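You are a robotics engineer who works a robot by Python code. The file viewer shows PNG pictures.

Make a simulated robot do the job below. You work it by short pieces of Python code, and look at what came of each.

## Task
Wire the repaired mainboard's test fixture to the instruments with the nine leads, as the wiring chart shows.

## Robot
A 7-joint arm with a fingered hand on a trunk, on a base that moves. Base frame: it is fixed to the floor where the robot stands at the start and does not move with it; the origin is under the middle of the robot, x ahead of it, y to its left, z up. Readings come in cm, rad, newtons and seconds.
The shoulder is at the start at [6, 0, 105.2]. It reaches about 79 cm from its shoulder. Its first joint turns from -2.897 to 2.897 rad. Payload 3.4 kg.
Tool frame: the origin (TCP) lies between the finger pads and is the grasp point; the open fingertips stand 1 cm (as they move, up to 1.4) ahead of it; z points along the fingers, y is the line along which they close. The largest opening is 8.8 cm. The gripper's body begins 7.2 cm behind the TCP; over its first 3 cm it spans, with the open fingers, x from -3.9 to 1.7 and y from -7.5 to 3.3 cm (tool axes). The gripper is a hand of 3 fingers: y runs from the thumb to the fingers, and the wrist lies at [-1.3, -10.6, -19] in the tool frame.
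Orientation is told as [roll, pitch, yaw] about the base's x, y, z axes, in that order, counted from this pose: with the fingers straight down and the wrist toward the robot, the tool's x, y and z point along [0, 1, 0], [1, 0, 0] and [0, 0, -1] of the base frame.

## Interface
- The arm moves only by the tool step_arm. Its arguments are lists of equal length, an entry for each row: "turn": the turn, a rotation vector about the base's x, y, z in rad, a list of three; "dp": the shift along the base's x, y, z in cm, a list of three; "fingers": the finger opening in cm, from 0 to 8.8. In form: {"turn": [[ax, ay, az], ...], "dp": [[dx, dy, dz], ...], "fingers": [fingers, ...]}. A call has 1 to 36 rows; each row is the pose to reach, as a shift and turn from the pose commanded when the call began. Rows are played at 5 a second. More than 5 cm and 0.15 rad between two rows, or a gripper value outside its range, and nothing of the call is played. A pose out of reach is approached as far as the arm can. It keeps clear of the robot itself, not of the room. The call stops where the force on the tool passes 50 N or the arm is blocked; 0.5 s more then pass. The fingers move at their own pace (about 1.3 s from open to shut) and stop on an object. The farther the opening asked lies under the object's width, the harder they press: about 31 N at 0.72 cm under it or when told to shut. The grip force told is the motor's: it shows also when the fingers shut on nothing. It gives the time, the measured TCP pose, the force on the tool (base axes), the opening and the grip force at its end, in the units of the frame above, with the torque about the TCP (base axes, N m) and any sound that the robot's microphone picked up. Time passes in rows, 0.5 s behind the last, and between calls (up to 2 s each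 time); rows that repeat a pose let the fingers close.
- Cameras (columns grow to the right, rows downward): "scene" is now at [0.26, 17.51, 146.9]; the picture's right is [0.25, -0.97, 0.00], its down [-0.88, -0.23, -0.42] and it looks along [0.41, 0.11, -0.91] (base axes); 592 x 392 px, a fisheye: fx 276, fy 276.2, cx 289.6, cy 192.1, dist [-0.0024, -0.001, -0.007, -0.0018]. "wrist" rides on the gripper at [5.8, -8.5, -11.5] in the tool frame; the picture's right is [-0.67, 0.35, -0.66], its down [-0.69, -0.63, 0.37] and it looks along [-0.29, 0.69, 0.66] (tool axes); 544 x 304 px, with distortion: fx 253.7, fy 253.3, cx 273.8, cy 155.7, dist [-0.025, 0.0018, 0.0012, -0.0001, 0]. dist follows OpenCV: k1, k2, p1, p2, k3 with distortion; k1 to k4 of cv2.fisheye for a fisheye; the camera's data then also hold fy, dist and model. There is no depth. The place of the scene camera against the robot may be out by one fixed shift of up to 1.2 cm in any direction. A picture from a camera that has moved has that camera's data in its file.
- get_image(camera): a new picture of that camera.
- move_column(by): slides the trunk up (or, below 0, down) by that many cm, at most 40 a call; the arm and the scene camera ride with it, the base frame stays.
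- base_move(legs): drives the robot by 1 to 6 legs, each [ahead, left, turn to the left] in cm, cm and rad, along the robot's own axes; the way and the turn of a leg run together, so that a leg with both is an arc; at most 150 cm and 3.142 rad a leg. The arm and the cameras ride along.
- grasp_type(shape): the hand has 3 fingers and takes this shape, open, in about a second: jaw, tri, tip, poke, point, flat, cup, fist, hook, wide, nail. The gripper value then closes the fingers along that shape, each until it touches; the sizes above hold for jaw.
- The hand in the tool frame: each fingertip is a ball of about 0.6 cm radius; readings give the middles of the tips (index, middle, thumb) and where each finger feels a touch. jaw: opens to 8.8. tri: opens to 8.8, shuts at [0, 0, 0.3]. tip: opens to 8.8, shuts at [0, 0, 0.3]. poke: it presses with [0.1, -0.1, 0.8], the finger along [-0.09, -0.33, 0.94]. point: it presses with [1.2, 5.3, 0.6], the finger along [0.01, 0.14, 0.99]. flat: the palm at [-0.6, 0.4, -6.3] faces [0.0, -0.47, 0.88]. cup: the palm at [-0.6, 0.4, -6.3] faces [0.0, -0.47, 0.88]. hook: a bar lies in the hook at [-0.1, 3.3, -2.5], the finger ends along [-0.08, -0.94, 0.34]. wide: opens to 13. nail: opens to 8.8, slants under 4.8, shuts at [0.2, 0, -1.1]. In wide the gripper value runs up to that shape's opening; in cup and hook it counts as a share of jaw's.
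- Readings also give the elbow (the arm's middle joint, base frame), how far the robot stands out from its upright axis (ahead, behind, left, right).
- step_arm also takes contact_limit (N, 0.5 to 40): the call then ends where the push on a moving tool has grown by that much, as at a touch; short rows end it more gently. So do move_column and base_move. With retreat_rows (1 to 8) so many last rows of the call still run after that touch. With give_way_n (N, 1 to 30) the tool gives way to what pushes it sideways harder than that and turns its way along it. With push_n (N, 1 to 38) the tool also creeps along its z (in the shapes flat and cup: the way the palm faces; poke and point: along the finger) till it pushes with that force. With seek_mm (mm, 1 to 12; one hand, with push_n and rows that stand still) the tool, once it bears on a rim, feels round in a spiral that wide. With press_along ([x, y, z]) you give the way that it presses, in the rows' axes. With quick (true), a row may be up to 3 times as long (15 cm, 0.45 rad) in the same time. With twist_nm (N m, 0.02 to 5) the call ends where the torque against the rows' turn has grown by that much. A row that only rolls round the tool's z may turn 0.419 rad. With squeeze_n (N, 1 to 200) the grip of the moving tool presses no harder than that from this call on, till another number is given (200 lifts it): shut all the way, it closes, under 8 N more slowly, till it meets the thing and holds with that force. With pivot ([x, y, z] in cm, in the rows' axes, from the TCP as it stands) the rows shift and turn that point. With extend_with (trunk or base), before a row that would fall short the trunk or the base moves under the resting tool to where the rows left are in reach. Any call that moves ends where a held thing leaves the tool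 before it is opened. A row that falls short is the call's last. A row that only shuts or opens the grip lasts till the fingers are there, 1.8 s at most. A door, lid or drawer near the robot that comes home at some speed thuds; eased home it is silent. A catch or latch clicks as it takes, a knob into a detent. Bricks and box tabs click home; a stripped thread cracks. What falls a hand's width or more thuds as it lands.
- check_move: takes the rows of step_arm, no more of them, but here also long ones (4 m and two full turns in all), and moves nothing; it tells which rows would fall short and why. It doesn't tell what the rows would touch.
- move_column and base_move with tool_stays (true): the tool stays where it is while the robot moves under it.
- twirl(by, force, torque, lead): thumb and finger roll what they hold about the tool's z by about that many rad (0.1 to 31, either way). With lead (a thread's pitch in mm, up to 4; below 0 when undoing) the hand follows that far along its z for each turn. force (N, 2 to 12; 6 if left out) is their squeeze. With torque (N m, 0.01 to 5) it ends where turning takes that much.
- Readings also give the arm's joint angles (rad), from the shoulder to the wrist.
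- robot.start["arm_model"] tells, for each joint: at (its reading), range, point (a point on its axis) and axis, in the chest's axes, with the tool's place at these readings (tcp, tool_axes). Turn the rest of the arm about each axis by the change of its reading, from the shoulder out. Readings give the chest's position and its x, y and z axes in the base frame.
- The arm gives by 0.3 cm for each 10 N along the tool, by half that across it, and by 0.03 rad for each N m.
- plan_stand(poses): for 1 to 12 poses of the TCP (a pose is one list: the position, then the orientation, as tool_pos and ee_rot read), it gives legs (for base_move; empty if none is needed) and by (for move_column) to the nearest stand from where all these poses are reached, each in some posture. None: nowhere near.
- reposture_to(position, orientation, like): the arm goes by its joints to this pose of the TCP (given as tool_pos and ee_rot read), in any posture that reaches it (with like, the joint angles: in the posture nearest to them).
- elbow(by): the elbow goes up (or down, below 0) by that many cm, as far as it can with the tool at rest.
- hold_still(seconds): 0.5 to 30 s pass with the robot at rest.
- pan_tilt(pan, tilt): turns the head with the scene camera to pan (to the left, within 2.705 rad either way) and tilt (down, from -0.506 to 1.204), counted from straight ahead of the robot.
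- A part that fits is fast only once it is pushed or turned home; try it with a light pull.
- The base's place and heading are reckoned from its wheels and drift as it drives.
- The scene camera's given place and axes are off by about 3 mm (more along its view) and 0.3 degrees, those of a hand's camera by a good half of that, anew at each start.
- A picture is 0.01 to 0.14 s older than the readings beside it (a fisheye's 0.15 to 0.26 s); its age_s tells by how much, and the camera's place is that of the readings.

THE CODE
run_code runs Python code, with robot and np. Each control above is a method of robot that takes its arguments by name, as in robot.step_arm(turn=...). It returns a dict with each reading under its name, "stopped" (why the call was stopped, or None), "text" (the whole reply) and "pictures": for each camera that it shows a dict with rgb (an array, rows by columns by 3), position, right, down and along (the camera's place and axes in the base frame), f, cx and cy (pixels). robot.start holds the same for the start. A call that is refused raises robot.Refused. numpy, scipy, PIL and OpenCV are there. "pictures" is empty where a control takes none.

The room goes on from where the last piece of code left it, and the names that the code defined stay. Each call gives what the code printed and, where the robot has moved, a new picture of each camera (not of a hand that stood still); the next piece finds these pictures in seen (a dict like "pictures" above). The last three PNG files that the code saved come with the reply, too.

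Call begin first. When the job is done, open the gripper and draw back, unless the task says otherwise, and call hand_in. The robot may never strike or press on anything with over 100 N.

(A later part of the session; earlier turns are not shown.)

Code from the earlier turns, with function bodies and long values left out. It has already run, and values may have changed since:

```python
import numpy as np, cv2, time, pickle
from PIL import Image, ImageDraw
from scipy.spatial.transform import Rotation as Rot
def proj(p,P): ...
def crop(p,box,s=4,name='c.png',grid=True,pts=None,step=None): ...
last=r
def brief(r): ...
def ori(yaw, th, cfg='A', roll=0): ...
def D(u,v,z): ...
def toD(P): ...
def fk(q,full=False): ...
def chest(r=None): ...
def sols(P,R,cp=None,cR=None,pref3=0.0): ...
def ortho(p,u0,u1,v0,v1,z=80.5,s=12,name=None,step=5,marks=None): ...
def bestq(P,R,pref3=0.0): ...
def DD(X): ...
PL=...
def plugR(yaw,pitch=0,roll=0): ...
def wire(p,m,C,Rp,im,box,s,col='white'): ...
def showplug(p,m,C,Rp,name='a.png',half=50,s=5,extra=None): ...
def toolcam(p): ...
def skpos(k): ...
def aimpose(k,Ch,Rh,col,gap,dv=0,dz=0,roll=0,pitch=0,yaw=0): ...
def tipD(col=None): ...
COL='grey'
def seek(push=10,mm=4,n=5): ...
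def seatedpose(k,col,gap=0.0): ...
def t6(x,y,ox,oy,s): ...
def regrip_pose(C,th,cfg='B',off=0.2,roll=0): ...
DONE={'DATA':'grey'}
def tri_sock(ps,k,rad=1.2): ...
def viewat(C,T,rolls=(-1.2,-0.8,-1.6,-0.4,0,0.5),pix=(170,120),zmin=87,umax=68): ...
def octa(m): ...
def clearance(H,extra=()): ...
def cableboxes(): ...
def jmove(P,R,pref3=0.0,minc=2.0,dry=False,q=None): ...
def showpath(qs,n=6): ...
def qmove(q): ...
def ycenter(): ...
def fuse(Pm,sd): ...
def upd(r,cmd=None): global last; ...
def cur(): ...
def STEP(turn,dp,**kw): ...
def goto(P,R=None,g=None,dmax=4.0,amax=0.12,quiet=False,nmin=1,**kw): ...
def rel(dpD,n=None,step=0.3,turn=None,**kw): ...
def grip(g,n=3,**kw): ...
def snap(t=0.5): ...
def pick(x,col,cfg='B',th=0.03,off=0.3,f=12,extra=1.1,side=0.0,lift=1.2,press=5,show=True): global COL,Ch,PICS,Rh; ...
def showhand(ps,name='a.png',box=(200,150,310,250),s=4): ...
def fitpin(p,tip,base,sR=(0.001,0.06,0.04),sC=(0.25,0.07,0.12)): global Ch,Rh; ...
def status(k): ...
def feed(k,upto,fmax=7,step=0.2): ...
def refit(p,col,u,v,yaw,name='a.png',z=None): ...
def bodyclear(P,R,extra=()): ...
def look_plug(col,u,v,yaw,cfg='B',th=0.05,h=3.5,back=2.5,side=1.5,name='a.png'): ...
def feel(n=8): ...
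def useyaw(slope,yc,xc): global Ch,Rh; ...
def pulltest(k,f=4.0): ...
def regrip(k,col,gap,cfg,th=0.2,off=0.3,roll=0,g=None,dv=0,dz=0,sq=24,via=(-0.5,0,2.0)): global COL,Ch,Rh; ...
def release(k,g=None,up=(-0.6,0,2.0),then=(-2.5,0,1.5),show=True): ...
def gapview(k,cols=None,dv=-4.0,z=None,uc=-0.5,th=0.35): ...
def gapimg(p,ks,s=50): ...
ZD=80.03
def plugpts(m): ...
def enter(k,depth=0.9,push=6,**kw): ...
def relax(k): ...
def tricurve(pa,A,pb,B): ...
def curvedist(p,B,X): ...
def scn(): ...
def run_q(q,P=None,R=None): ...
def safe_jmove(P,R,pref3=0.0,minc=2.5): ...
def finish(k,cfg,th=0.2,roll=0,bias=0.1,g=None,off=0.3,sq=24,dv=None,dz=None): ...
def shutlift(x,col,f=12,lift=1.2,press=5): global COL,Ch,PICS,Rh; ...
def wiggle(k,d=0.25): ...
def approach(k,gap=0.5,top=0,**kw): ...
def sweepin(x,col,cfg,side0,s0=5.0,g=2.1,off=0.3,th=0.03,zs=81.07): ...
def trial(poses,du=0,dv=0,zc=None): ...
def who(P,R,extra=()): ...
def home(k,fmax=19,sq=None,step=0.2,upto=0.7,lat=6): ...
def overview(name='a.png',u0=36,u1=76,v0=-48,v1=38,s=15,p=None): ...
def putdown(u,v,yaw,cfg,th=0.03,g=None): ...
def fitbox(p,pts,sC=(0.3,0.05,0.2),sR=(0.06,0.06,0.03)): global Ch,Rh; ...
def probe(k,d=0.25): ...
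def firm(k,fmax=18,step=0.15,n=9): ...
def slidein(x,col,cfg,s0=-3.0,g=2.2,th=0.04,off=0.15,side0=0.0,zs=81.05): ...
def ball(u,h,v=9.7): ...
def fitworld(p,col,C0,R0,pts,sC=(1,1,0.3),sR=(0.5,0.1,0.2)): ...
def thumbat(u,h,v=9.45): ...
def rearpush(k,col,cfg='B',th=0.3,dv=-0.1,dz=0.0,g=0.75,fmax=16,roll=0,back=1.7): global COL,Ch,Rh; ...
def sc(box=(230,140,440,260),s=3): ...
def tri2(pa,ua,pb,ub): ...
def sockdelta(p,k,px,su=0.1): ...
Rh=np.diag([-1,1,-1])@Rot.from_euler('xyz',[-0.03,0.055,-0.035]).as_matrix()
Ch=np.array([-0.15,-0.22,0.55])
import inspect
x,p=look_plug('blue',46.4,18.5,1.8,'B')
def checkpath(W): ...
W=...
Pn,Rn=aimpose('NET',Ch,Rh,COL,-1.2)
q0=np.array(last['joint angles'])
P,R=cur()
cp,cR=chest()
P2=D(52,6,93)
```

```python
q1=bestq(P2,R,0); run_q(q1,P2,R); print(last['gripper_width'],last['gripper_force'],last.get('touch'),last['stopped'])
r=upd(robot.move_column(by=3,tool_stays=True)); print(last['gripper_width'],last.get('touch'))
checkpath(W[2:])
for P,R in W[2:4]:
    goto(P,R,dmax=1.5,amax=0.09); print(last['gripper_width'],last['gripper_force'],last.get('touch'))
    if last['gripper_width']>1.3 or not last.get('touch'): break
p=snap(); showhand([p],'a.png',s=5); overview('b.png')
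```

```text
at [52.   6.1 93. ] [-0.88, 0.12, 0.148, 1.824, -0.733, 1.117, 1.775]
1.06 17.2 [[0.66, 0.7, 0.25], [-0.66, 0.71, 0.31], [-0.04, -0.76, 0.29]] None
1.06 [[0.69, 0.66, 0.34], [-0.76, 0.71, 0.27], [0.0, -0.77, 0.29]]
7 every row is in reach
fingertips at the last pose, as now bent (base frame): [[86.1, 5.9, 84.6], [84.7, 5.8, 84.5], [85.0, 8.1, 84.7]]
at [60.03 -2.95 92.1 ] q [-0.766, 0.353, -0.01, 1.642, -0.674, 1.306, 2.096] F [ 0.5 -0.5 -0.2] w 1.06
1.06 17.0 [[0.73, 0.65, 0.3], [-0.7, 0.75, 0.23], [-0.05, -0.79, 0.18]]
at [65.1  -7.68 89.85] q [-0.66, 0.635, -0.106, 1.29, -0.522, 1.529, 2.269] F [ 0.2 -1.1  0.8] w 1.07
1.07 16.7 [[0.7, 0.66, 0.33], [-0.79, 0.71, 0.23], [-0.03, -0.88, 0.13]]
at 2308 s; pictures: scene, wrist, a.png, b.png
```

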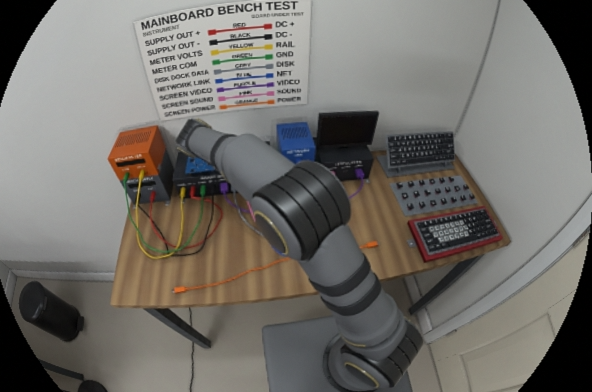

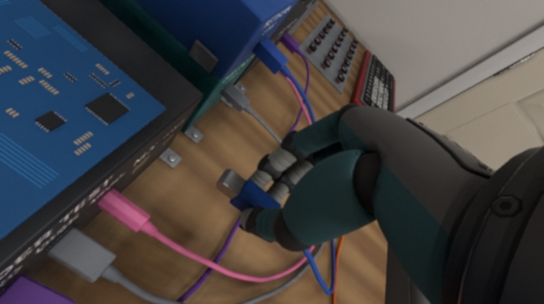

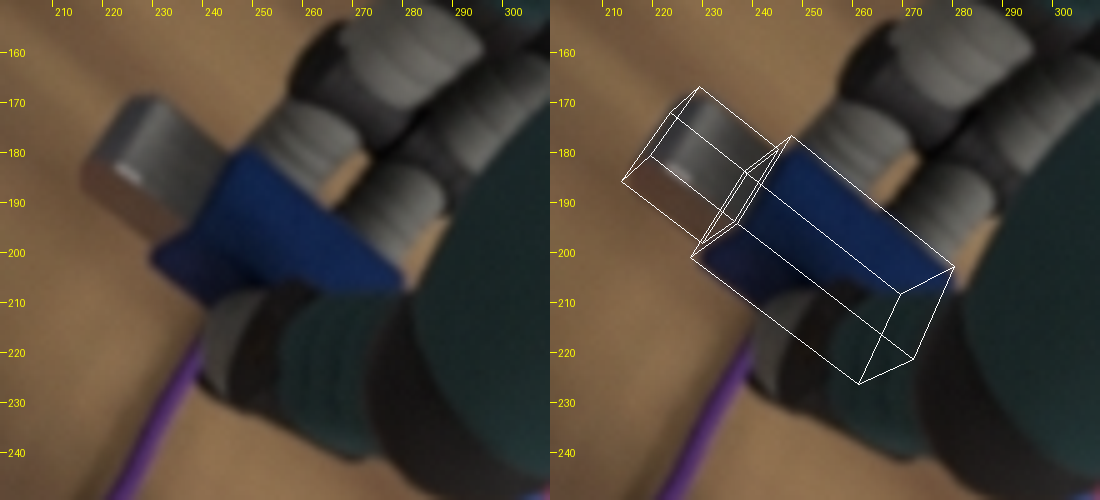

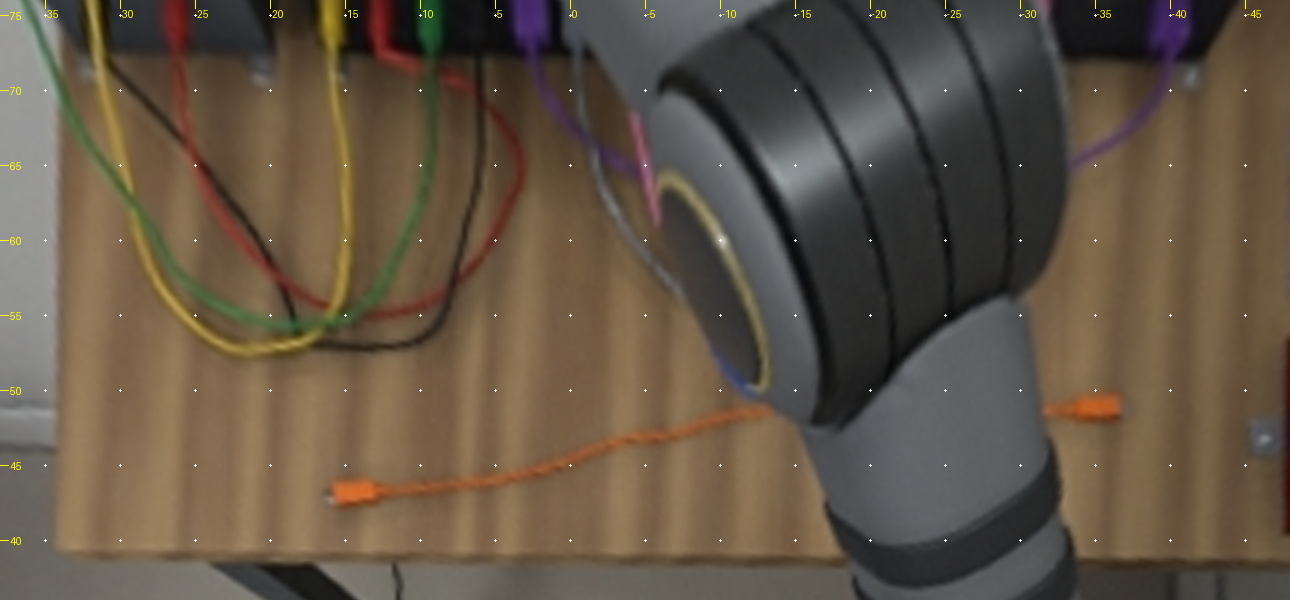

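```python
s=feel(5)
fitbox(p,dict(fru=(248.5,178.5),flu=(238,195.5),fld=(229.5,202),tru=(229.5,168.3),tlu=(219,181.5)),sC=(0.2,0.05,0.1)); useyaw(*s[:3])
k='NET'
p=approach(k,gap=0.6,top=2.5,dv=-0.03,dz=-0.03)
box=(170,120,300,250); im=crop(p,box,6,None,pts=[proj(p,DD(skpos(k)))[0],proj(p,DD(skpos('POWER')))[0]]); im2=im.copy(); wire(toolcam(p),PL[COL],Ch,Rh,im2,np.array(box),6); wire(p,PL['pink'],*seatedpose('SOUND','pink'),im2,np.array(box),6)
Image.fromarray(np.clip((np.hstack([np.array(im),np.array(im2)])/255.)**0.7*290,0,255).astype(np.uint8)).save('a.png')
```

```text
feel [[0.67, 0.71, 0.32], [-0.76, 0.7, 0.3], [-0.08, -0.79, 0.23]] dy/dx 0.006 yc -0.04 gap 1.49
shift [-0.096 -0.001 -0.016] turn deg [-0.494  2.404 -0.208] res [-0.2 -0.8 -0.5 -0.2 -0.7  0.3  0.3 -0.1  0.9  0.7]
Ch [ 0.063 -0.013  0.347] tip [2.529 0.009 0.76 ]
tip in tool [ 2.529 -0.026  0.76 ]
  in,left,up [-0.61 -0.03  0.04] F [ 0.2  0.2 -0.2] T [0.   0.02 0.01] w 1.1 touch [[0.55, 0.66, 0.34], [-0.86, 0.67, 0.27], [-0.12, -0.85, 0.19]]
at 2317 s; pictures: scene, wrist, a.png
```

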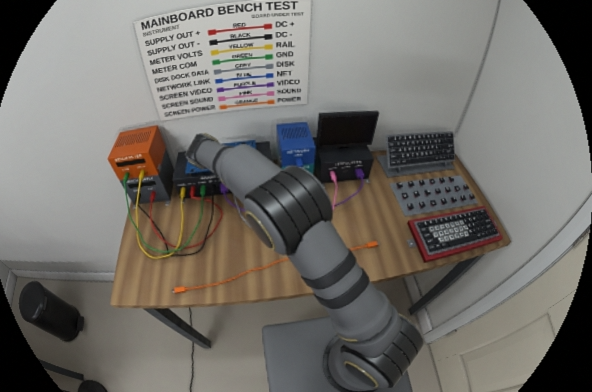

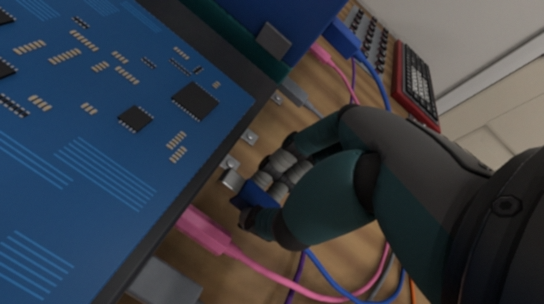

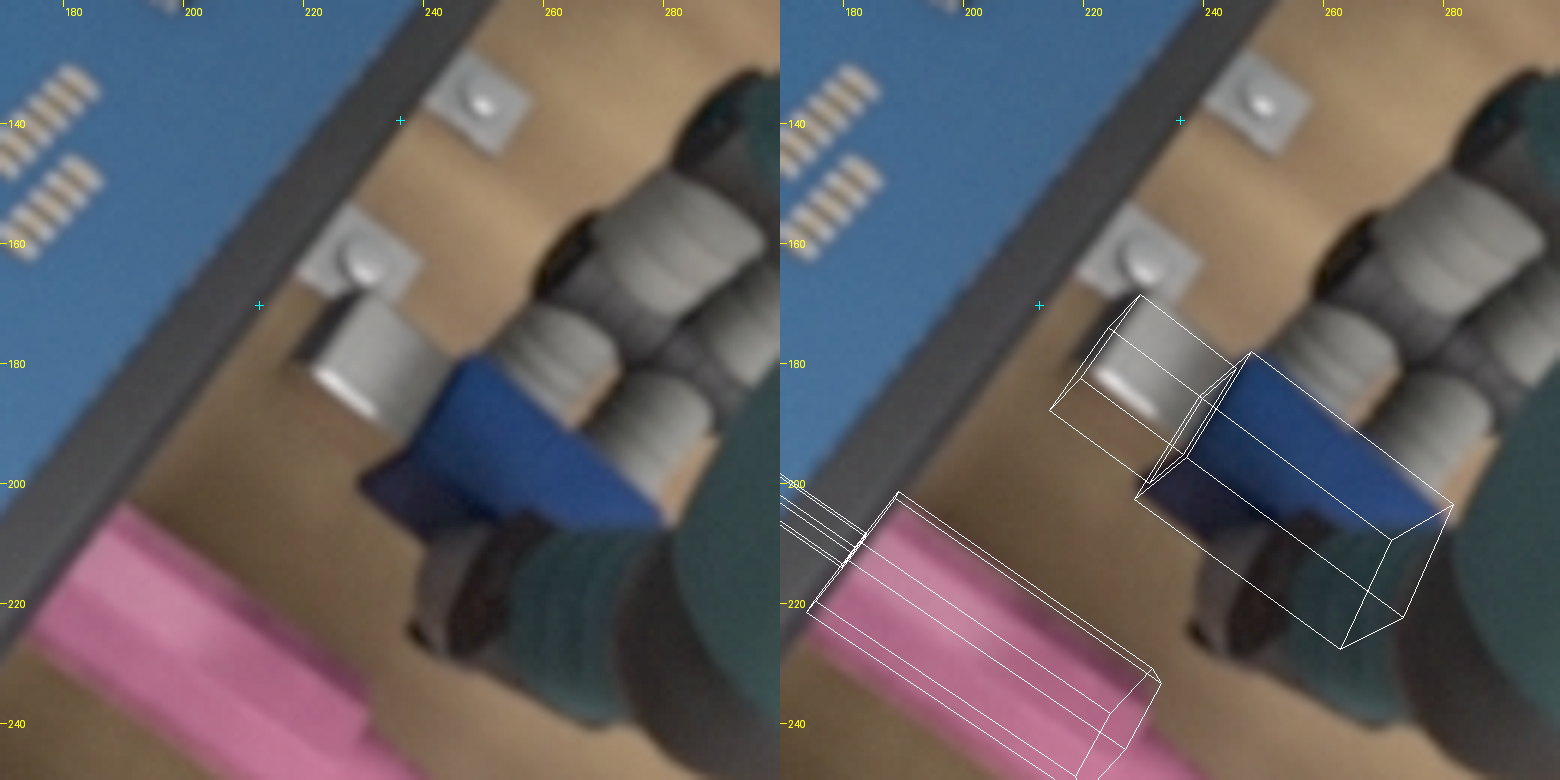

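```python
P,R=aimpose(k,Ch,Rh,COL,0.5,dv=0.06,dz=-0.02); goto(P,R,quiet=True); snap(); status(k)
t,F=feed(k,0.55,fmax=6,step=0.18)
p=snap()
def seeB(p,k,nb=None,box=(170,120,300,250),s=6,name='a.png'):
    im=crop(p,box,s,None,pts=[proj(p,DD(skpos(k)))[0]]); im2=im.copy(); wire(toolcam(p),PL[COL],Ch,Rh,im2,np.array(box),s)
    if nb: wire(p,PL[DONE[nb]],*seatedpose(nb,DONE[nb]),im2,np.array(box),s)
    Image.fromarray(np.clip((np.hstack([np.array(im),np.array(im2)])/255.)**0.7*290,0,255).astype(np.uint8)).save(name)
seeB(p,k,'SOUND')
```

```text
in,left,up [-0.49  0.04 -0.  ] F [ 0.1  0.  -0.1] T [-0.02  0.03 -0.03] w 1.07 touch [[0.51, 0.74, 0.28], [-0.62, 0.81, 0.29], [-0.18, -0.79, 0.17]]  
  in,left,up [-0.32  0.03 -0.08] F [0.  0.  0.3] T [ 0.01 -0.   -0.02] w 1.06 touch [[0.6, 0.68, 0.23], [-0.73, 0.72, 0.28], [-0.19, -0.76, 0.19]]  
  in,left,up [-0.16  0.03 -0.07] F [0.4 0.9 0. ] T [ 0.01 -0.01  0.  ] w 0.99 touch [[0.57, 0.69, 0.31], [-0.79, 0.77, 0.29], [-0.14, -0.8, 0.21]]  
  in,left,up [ 0.03  0.03 -0.07] F [-0.3  0.7  0.1] T [-0.01 -0.01  0.03] w 1.03 touch [[0.74, 0.75, 0.31], [-0.78, 0.66, 0.34], [0.01, -0.78, 0.25]]  
  in,left,up [ 0.19  0.   -0.09] F [-1.1  0.5 -0.5] T [0.01 0.05 0.02] w 1.03 touch [[0.66, 0.71, 0.27], [-0.74, 0.79, 0.28], [-0.17, -0.82, 0.17]]  
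  in,left,up [ 0.35 -0.05 -0.1 ] F [-5.1 -0.3 -0.5] T [-0.01  0.04  0.  ] w 1.04 touch [[0.67, 0.68, 0.27], [-0.88, 0.67, 0.3], [-0.04, -0.82, 0.24]]  
  in,left,up [ 0.39 -0.06 -0.1 ] F [-4.5 -0.4 -0.7] T [-0.01  0.03 -0.02] w 1.04 touch [[0.65, 0.77, 0.34], [-0.87, 0.72, 0.35], [-0.08, -0.81, 0.26]]  
  in,left,up [ 0.5   0.1  -0.09] F [-6.6 -0.9 -0.5] T [-0.01  0.02 -0.04] w 1.04 touch [[0.57, 0.69, 0.26], [-0.83, 0.67, 0.24], [-0.12, -0.77, 0.23]]
at 2324 s; pictures: scene, wrist, a.png
```

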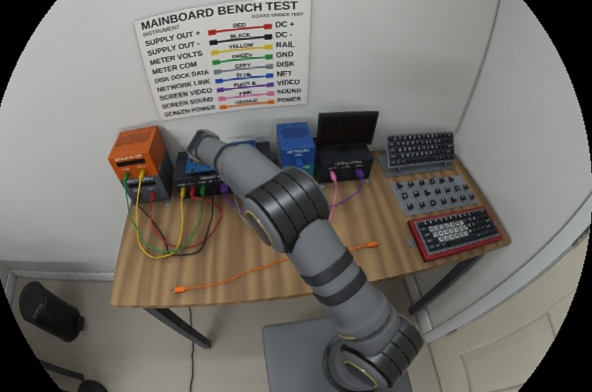

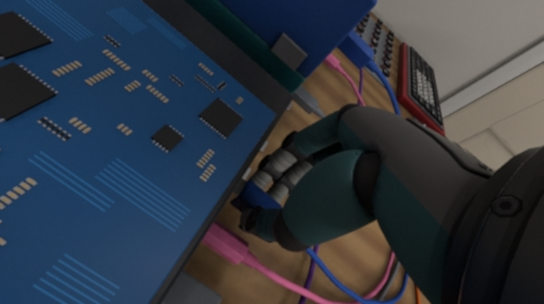

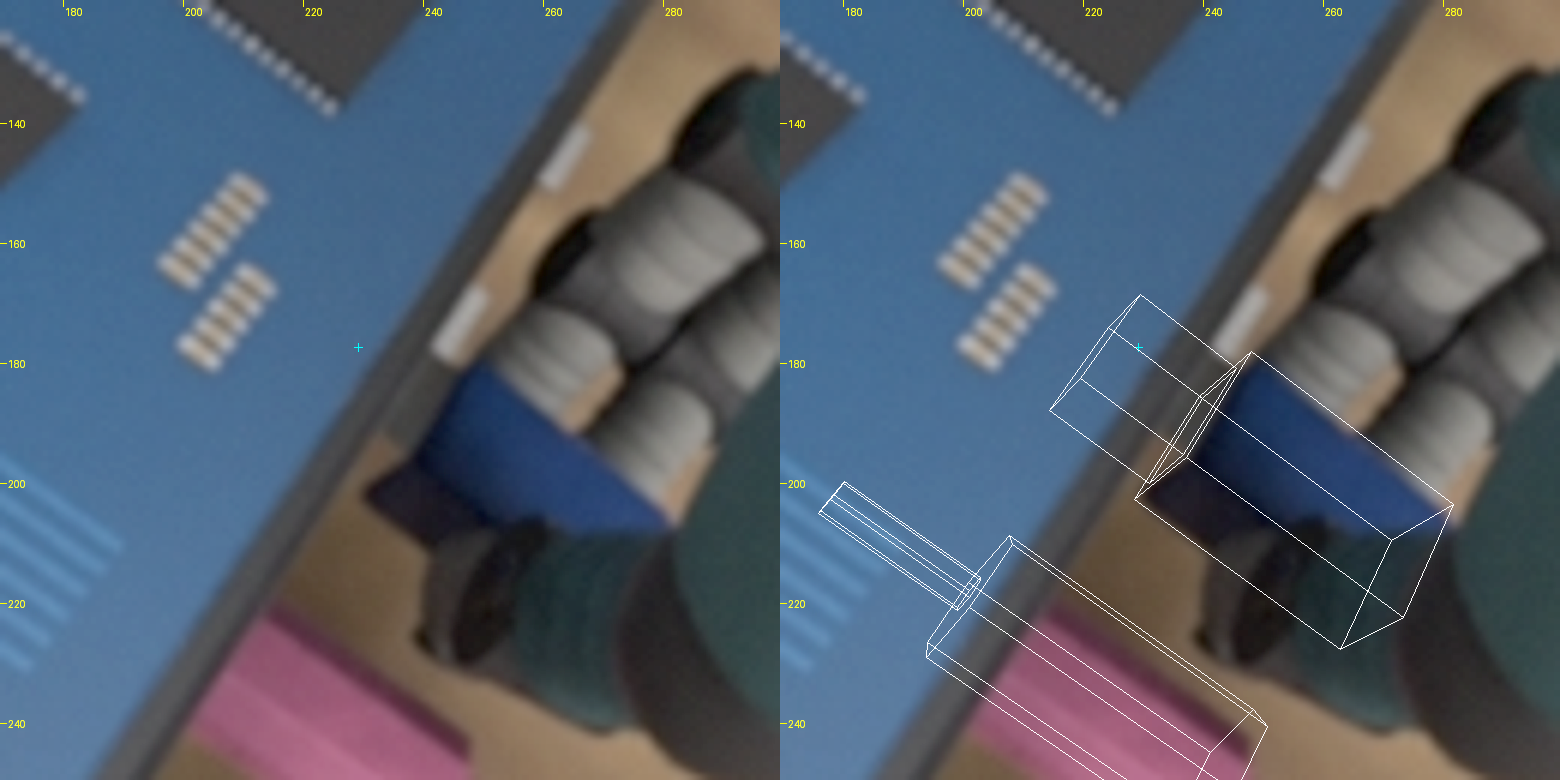

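```python
h=home(k,fmax=20,sq=24,step=0.15)
p=snap(); seeB(p,k,'SOUND')
```

```text
in,left,up [ 0.54  0.02 -0.09] F [-5.1 -1.1 -0.7] T [-0.03  0.02 -0.03] w 0.96 touch [[0.7, 0.7, 0.3], [-0.61, 0.75, 0.21], [-0.09, -0.77, 0.19]]  
  in,left,up [ 0.7  -0.06 -0.11] F [-5.9 -1.2 -1.3] T [-0.03  0.02 -0.07] w 0.93 touch [[0.69, 0.68, 0.36], [-0.63, 0.7, 0.21], [-0.13, -0.78, 0.23]]  
  in,left,up [ 0.74 -0.12 -0.13] F [-7.8 -1.6 -0.2] T [-0.02  0.03 -0.02] w 0.94 touch [[0.65, 0.71, 0.31], [-0.62, 0.75, 0.21], [-0.07, -0.79, 0.19]]  
  in,left,up [ 0.82 -0.11 -0.06] F [-11.4  -1.1   0.5] T [-0.02  0.03 -0.04] w 0.93 touch [[0.7, 0.71, 0.33], [-0.65, 0.66, 0.22], [-0.1, -0.84, 0.21]]  
  in,left,up [ 0.92 -0.08 -0.06] F [-13.9  -1.9   0.9] T [ 0.01  0.05 -0.04] w 0.94 touch [[0.74, 0.74, 0.23], [-0.6, 0.7, 0.1], [-0.11, -0.82, 0.15]]  
  in,left,up [ 1.12 -0.06 -0.02] F [-10.5  -1.3   0.9] T [0.   0.02 0.01] w 0.94 touch [[0.74, 0.72, 0.31], [-0.65, 0.74, 0.19], [-0.04, -0.79, 0.17]]  
  in,left,up [ 1.28 -0.07  0.01] F [-10.1  -1.6   0.5] T [ 0.02  0.04 -0.03] w 0.94 touch [[0.62, 0.69, 0.3], [-0.59, 0.69, 0.12], [-0.07, -0.82, 0.17]] snap 
SNAP grip 24.2
at 2330 s; pictures: scene, wrist, a.png
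```

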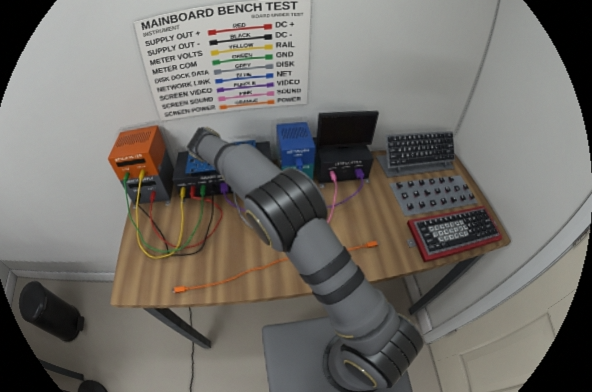

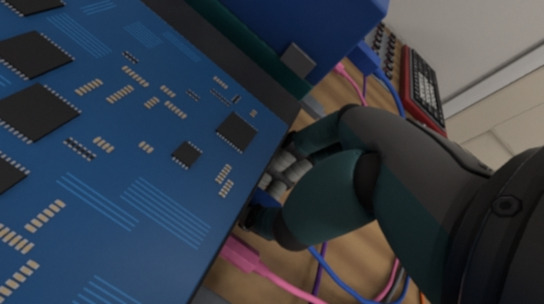

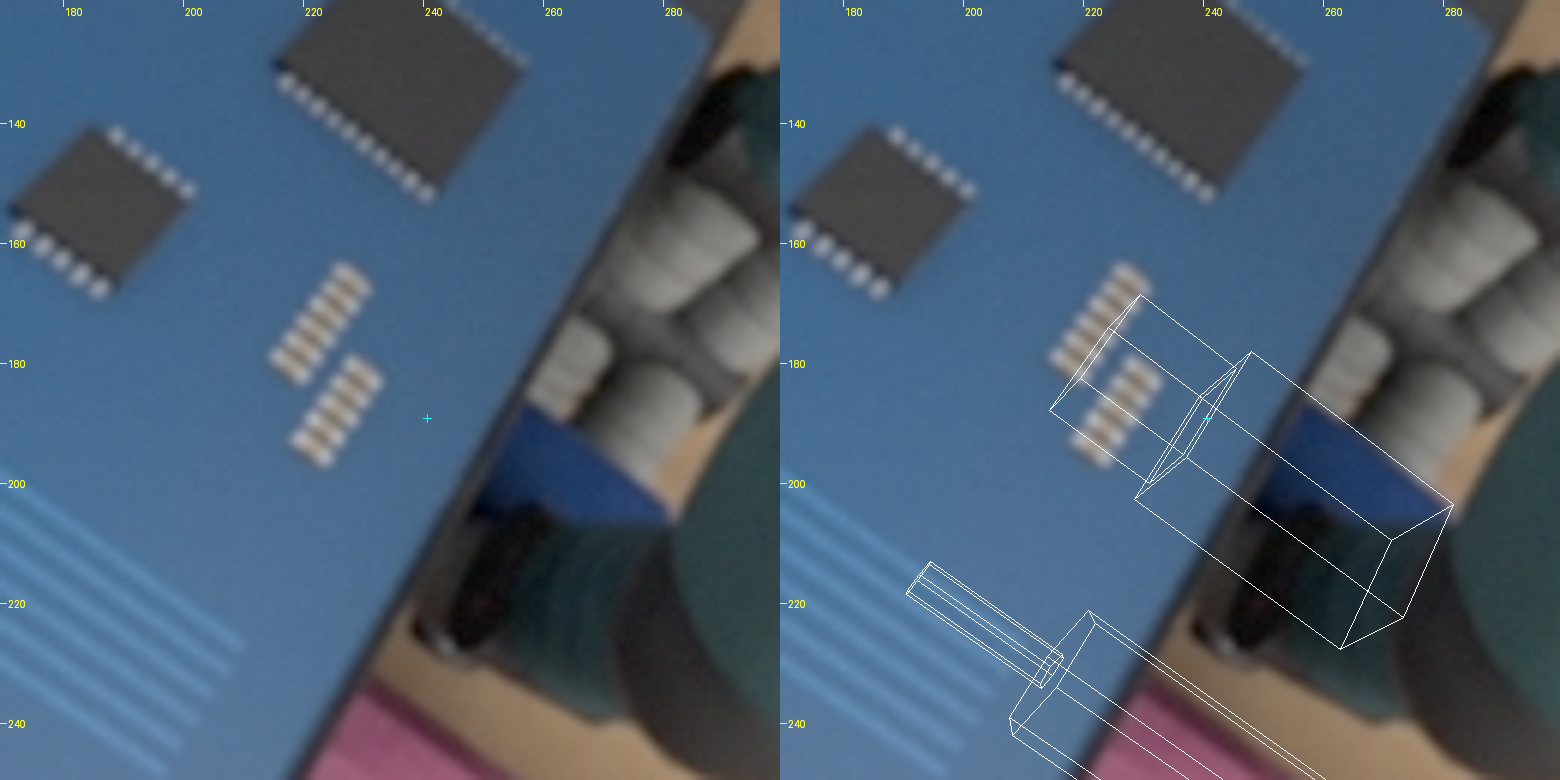

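```python
firm(k,fmax=17,step=0.12,n=4); print('pull'); pulltest(k,4.0); relax(k)
p=release(k,g=1.85,up=(-0.5,0,2.2),then=(-3,0,2))
overview('b.png')
```

```text
in,left,up [1.41 0.01 0.01] F [-12.9   0.7   3.8] T [ 0.01  0.01 -0.01] w 0.96 touch [[0.84, 0.73, 0.34], [-0.85, 0.67, 0.2], [-0.12, -0.9, 0.12]]  
  in,left,up [ 1.4  -0.05 -0.06] F [-13.   -0.5   1.1] T [ 0.02  0.04 -0.03] w 0.87 touch [[0.79, 0.75, 0.31], [-0.71, 0.63, 0.31], [-0.03, -0.83, 0.18]]  
  in,left,up [ 1.41  0.02 -0.02] F [-17.    0.    1.4] T [-0.01  0.01 -0.05] w 0.92 touch [[0.81, 0.67, 0.3], [-0.95, 0.69, 0.31], [-0.1, -0.8, 0.23]]  
  in,left,up [ 1.56  0.09 -0.01] F [-17.3   0.8   2.9] T [-0.    0.05 -0.07] w 0.96 touch [[0.52, 0.69, 0.28], [-0.83, 0.68, 0.34], [-0.2, -0.75, 0.2]]  
pull
  in,left,up [1.21 0.09 0.01] F [5.3 2.5 0.4] T [-0.03  0.02  0.08] w 0.96 touch [[0.53, 0.71, 0.24], [-0.64, 0.72, 0.25], [-0.02, -0.77, 0.17]]  
  in,left,up [1.31 0.09 0.01] F [-0.4  0.3  0. ] T [-0.04  0.01  0.03] w 0.85 touch [[0.8, 0.72, 0.25], [-0.71, 0.71, 0.23], [-0.05, -0.86, 0.2]]  
  in,left,up [ 1.3   0.08 -0.  ] F [-1.1  0.5  0.5] T [-0.   -0.01 -0.03] w 1.95 touch [[1.58, 2.31, -0.74], None, None]
at 2343 s; pictures: scene, wrist, a.png, b.png
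```

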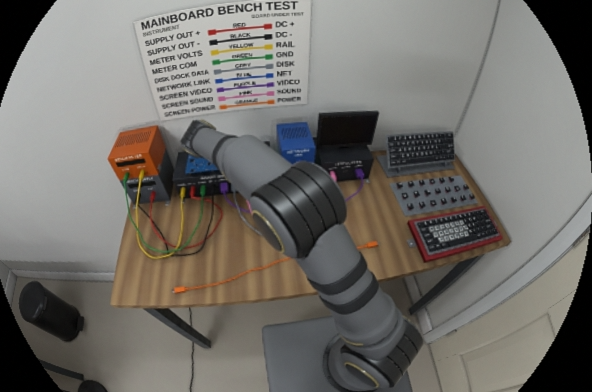

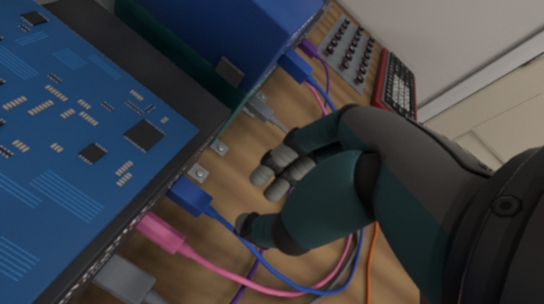

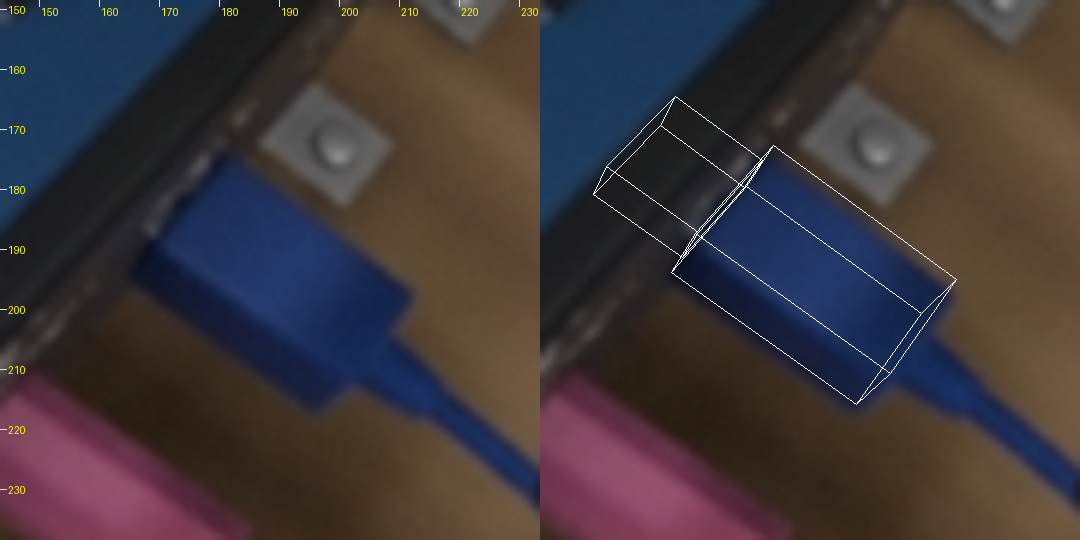

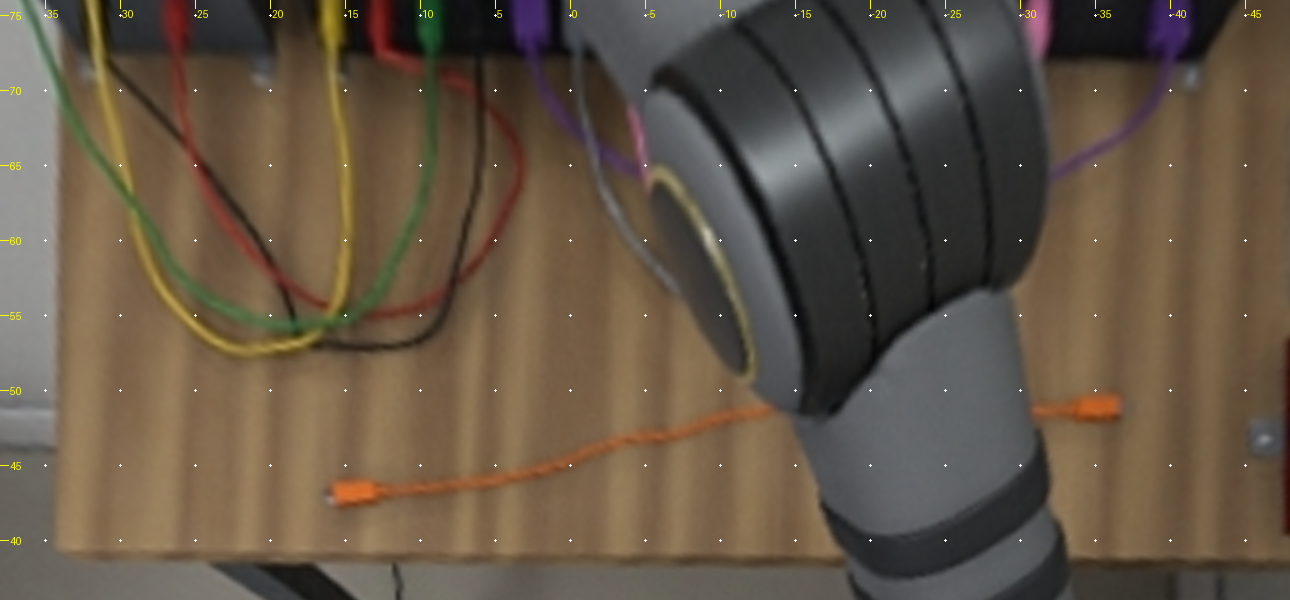

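```python
goto(D(62,-10,98),ori(0.2,0.1,'B'),g=2.3,dmax=2.5,contact_limit=5)
r=upd(robot.base_move(legs=[[-10.0,0,0]])); brief(r); print(toD(chest()[0]),toD(cur()[0]))
R=ori(-1.57,0.05,'A'); checkpath([(D(52,-30,96),R)])
goto(D(52,-30,96),R,dmax=3)
r=upd(robot.move_column(by=86-chest()[0][2],tool_stays=True)); print(toD(chest()[0]),r['joint angles'],r['stopped'])
p=snap(); ortho(p,42,62,-45,-5,s=25,name='a.png'); overview('b.png')
```

```text
at [62.09 -9.89 98.01] q [-0.688, 0.326, -0.119, 1.485, -0.586, 1.517, 2.061] F [ 0.1  0.3 -0.3] w 2.28
t 2349.6 pos [66.97, 2.04, 97.93] rot [0.098, 0.005, -1.226] F [0.0, 0.2, -0.3] T [-0.04, -0.03, 0.01] w 2.28 gf 0.1 stop None
    joint angles: [-0.686, 0.326, -0.119, 1.485, -0.586, 1.517, 2.061]
    stops so far: 2
[  5.198 -23.726  97.3  ] [51.848 -9.823 97.93 ]
6 every row is in reach
fingertips at the last pose, as now bent (base frame): [[71.7, -17.1, 95.7], [72.0, -18.4, 95.8], [68.3, -18.3, 95.8]]
at [ 51.97 -30.15  95.88] q [-0.552, -0.14, -0.719, 2.063, -0.014, 0.541, -0.206] F [-0.3 -0.4  0.1] w 2.28
[  5.394 -23.907  85.97 ] [-0.574, -0.194, -0.682, 1.737, -0.091, 0.911, -0.131] None
at 2355 s; pictures: scene, wrist, a.png, b.png
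```

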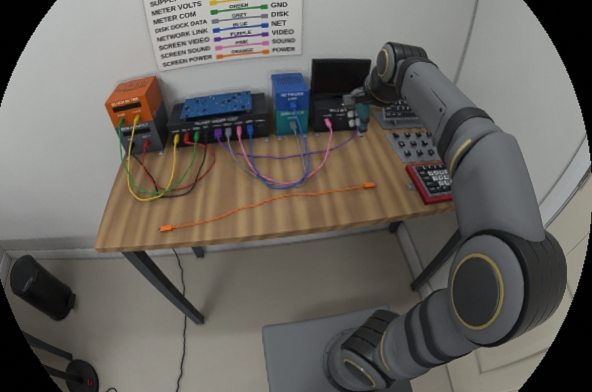

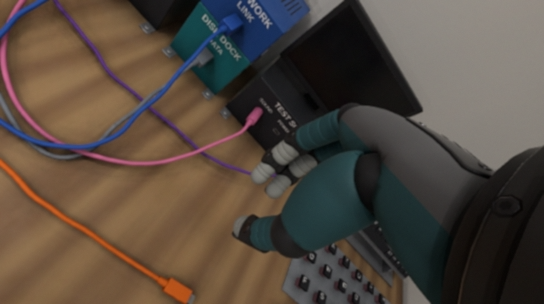

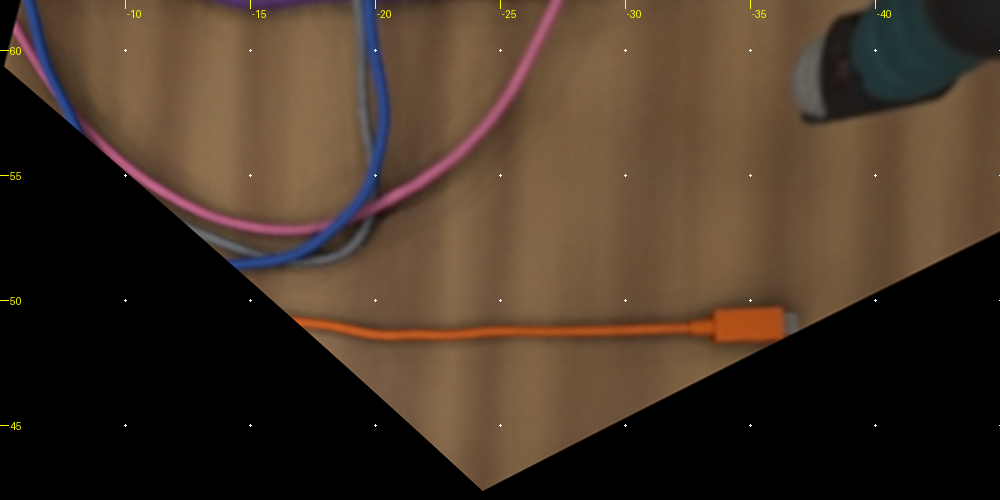

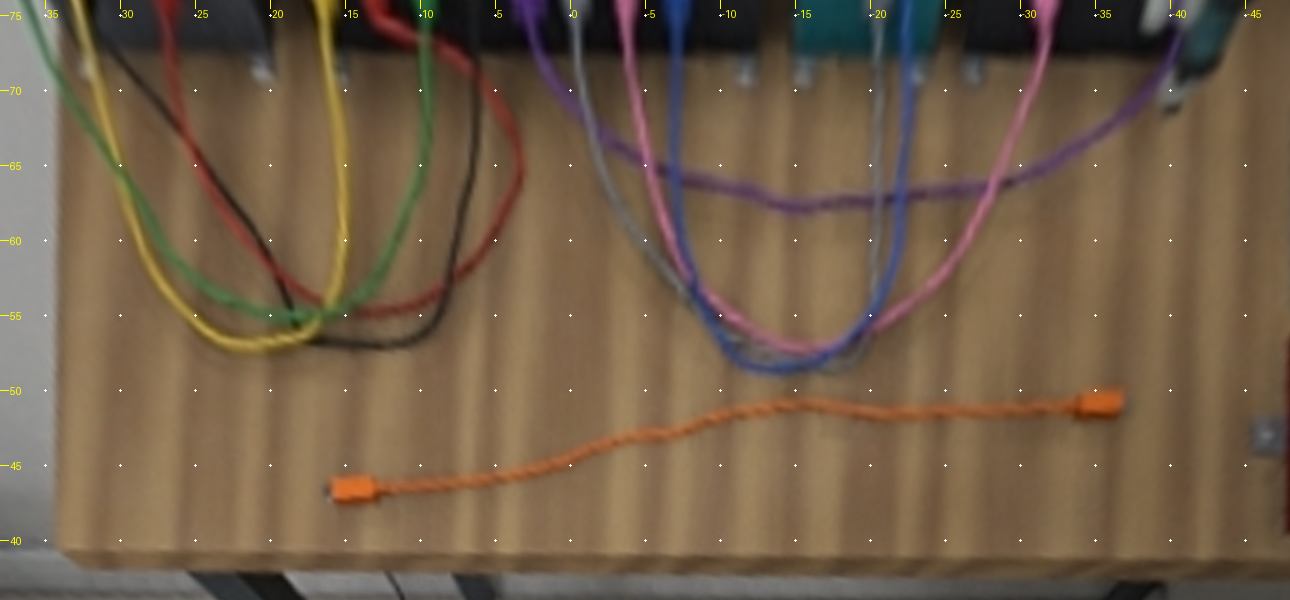

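```python
R=ori(-1.55,0.05,'A'); P=D(49,-35,91); q=bestq(P,R,0.0); print(q); run_q(q,P,R)
x,p=look_plug('orange',49.05,-34.95,-1.54,'A')
```

```text
[ 0.407 -0.202  0.005  1.952  0.303  0.798 -0.59 ]
  at [ 49.  -34.9  91.1] [0.38, -0.194, -0.019, 1.941, 0.297, 0.805, -0.581]
clear 7.4
fit [ 48.962 -34.943  -1.52 ] 0.037 [0.37, -0.159, -0.124, 2.128, 0.445, 0.62, -0.843]
at 2361 s; pictures: scene, wrist, a.png
```

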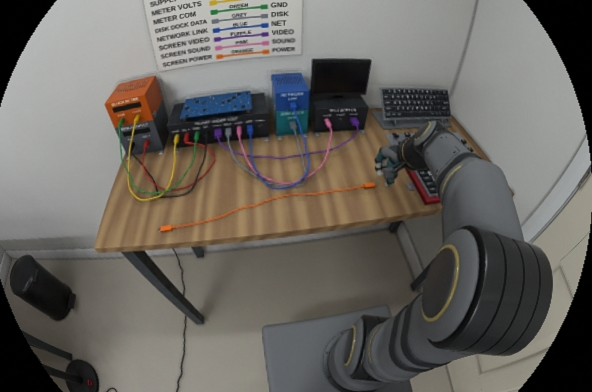

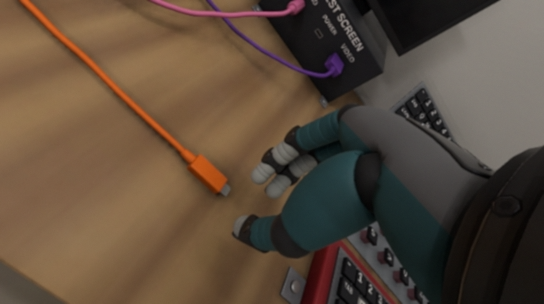

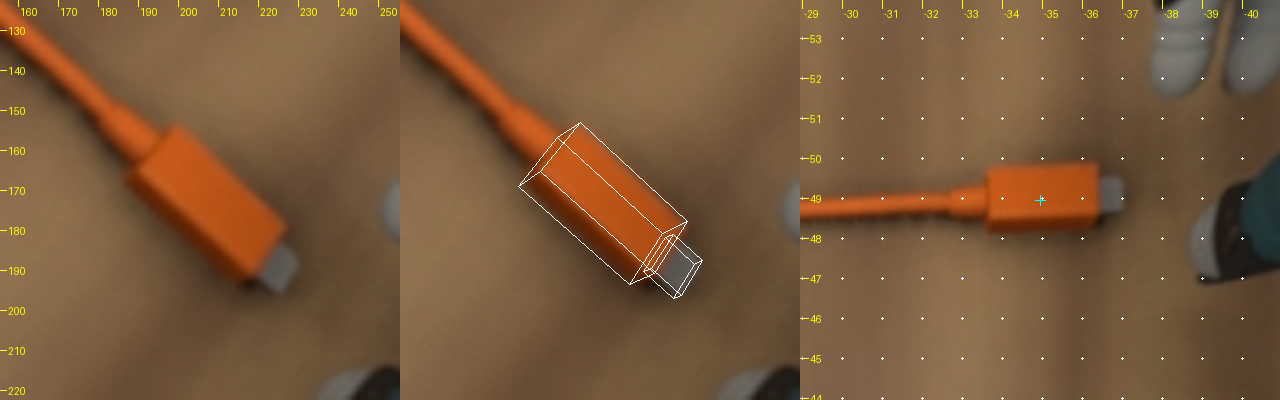

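```python
showplug(p,PL['orange'],D(x[0],x[1],ZD+0.4),plugR(x[2]),'b.png',half=35,s=8)
x=np.array([49.0,-34.95,-1.525])
pc=pick(x,'orange','A',th=0.08,off=0.2,f=14,extra=1.0,side=0.05,press=4)
s=feel(6)
```

```text
t 2363.4 pos [67.71, -22.98, 82.39] rot [-0.082, 0.003, 0.196] F [-0.1, -0.2, 0.1] T [0.01, -0.01, 0.01] w 2.28 gf 0.2 stop None
    joint angles: [0.333, -0.136, -0.042, 2.168, 0.38, 0.52, -0.731]
    joints allow a turn about the tool's z of: [0.175, -2.793]
    stops so far: 2
down: z 81.04 [[1.16, 1.82, 0.96], None, None] True
pressed z 81.1 [0.24, 0.41, 2.68] [[1.07, 1.79, 1.06], None, None]
shut w 0.77 13.7 [0.3, 0.01, 2.87] [[0.83, 0.69, 0.47], [-0.79, 0.57, 0.41], [0.04, -0.68, 0.3]] [[0.67, 0.84, 0.37], [-0.82, 0.99, 0.34], [-0.01, -1.04, 0.24]]
by desk fit [-0.602  0.116  0.759]
lifted w 0.55 14.1 [[0.63, 0.33, 0.35], [-1.06, 0.35, 0.53], [-0.28, -0.74, 0.67]] [[0.66, 0.69, 0.27], [-0.8, 0.74, 0.2], [-0.07, -0.67, 0.28]] None
feel [[0.72, 0.31, 0.39], [-0.94, 0.43, 0.58], [-0.29, -0.81, 0.72]] dy/dx -0.072 yc -0.22 gap 1.18
at 2376 s; pictures: scene, wrist, b.png, a.png
```

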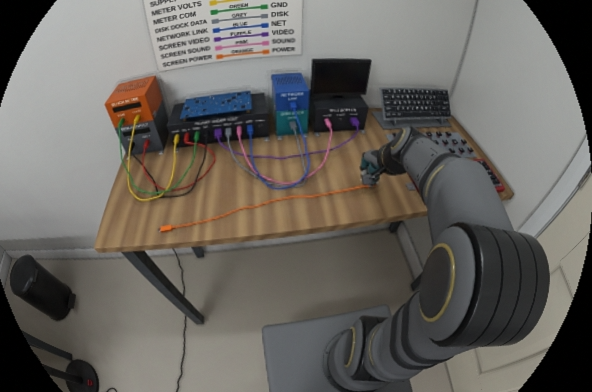

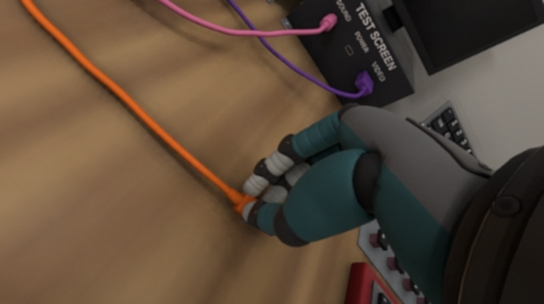

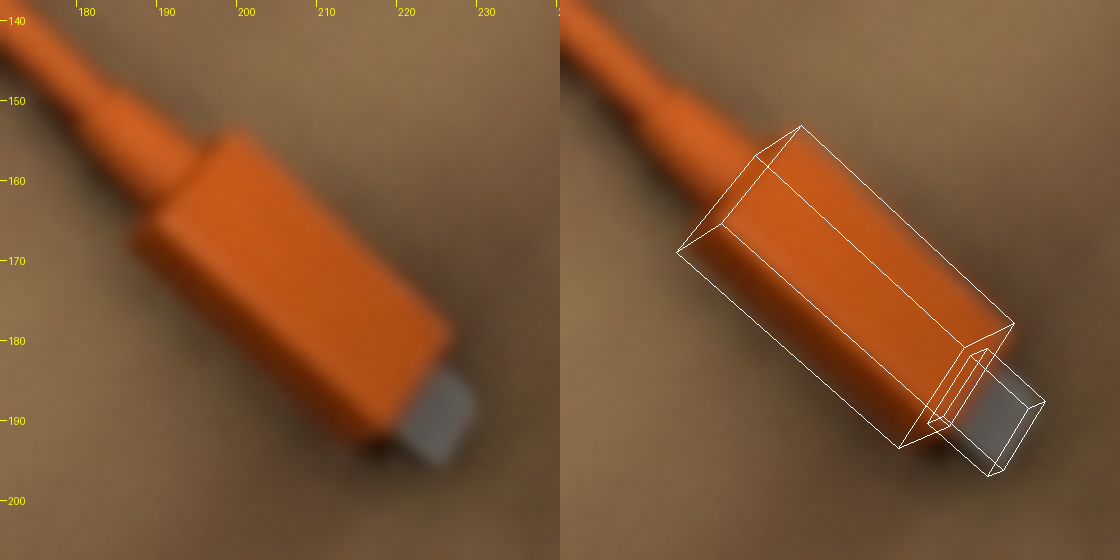

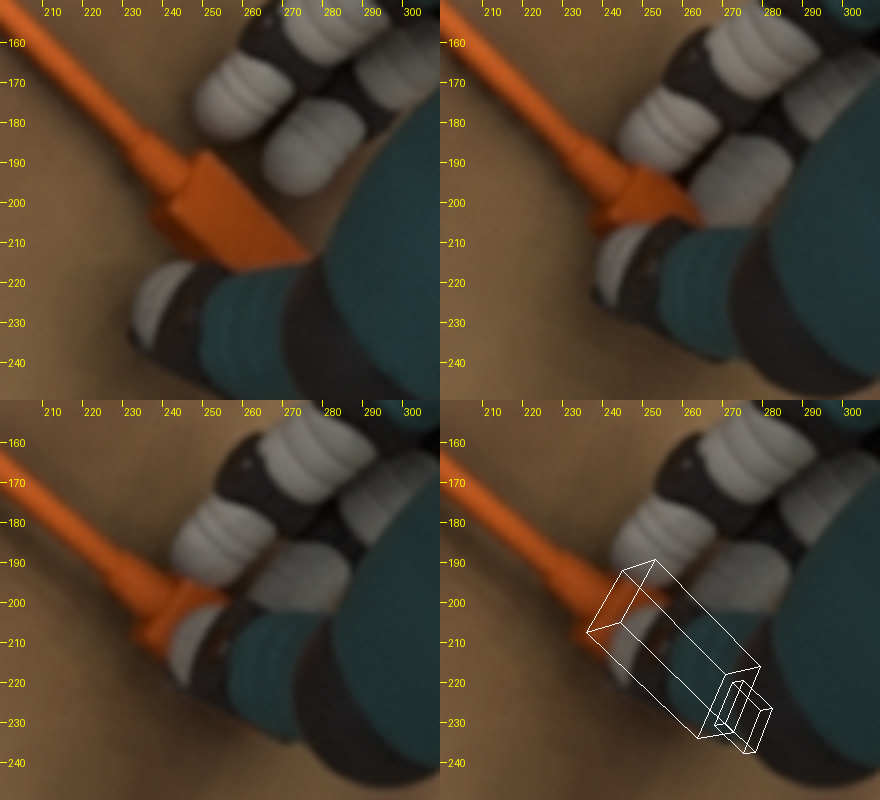

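```python
pa=PICS[0]
r=rel([0,0,-1.3],step=0.15,contact_limit=1.5); print(cur()[0][2],r['stopped'],last.get('touch'),last['gripper_width'])
grip(2.2,4); p1=snap(); rel([0,0,3],step=0.8,contact_limit=4)
x,p=look_plug('orange',49.0,-34.95,-1.53,'A')
Image.fromarray(np.hstack([np.array(crop(pa,(225,175,285,235),9,None)),np.array(crop(p1,(225,175,285,235),9,None))])).save('b.png')
```

```text
81.36 stopped in row 7: the force on the tool changed by as much as was asked; the commanded pose now lies on the row's line, as far along as the tool got [[0.72, 0.17, 0.38], [-1.0, 0.46, 0.59], [-0.28, -0.88, 0.74]] 0.55
clear 7.3
fit [ 48.877 -35.056  -1.459] 0.03 [0.354, -0.155, -0.143, 2.115, 0.45, 0.637, -0.853]
at 2384 s; pictures: scene, wrist, a.png, b.png
```

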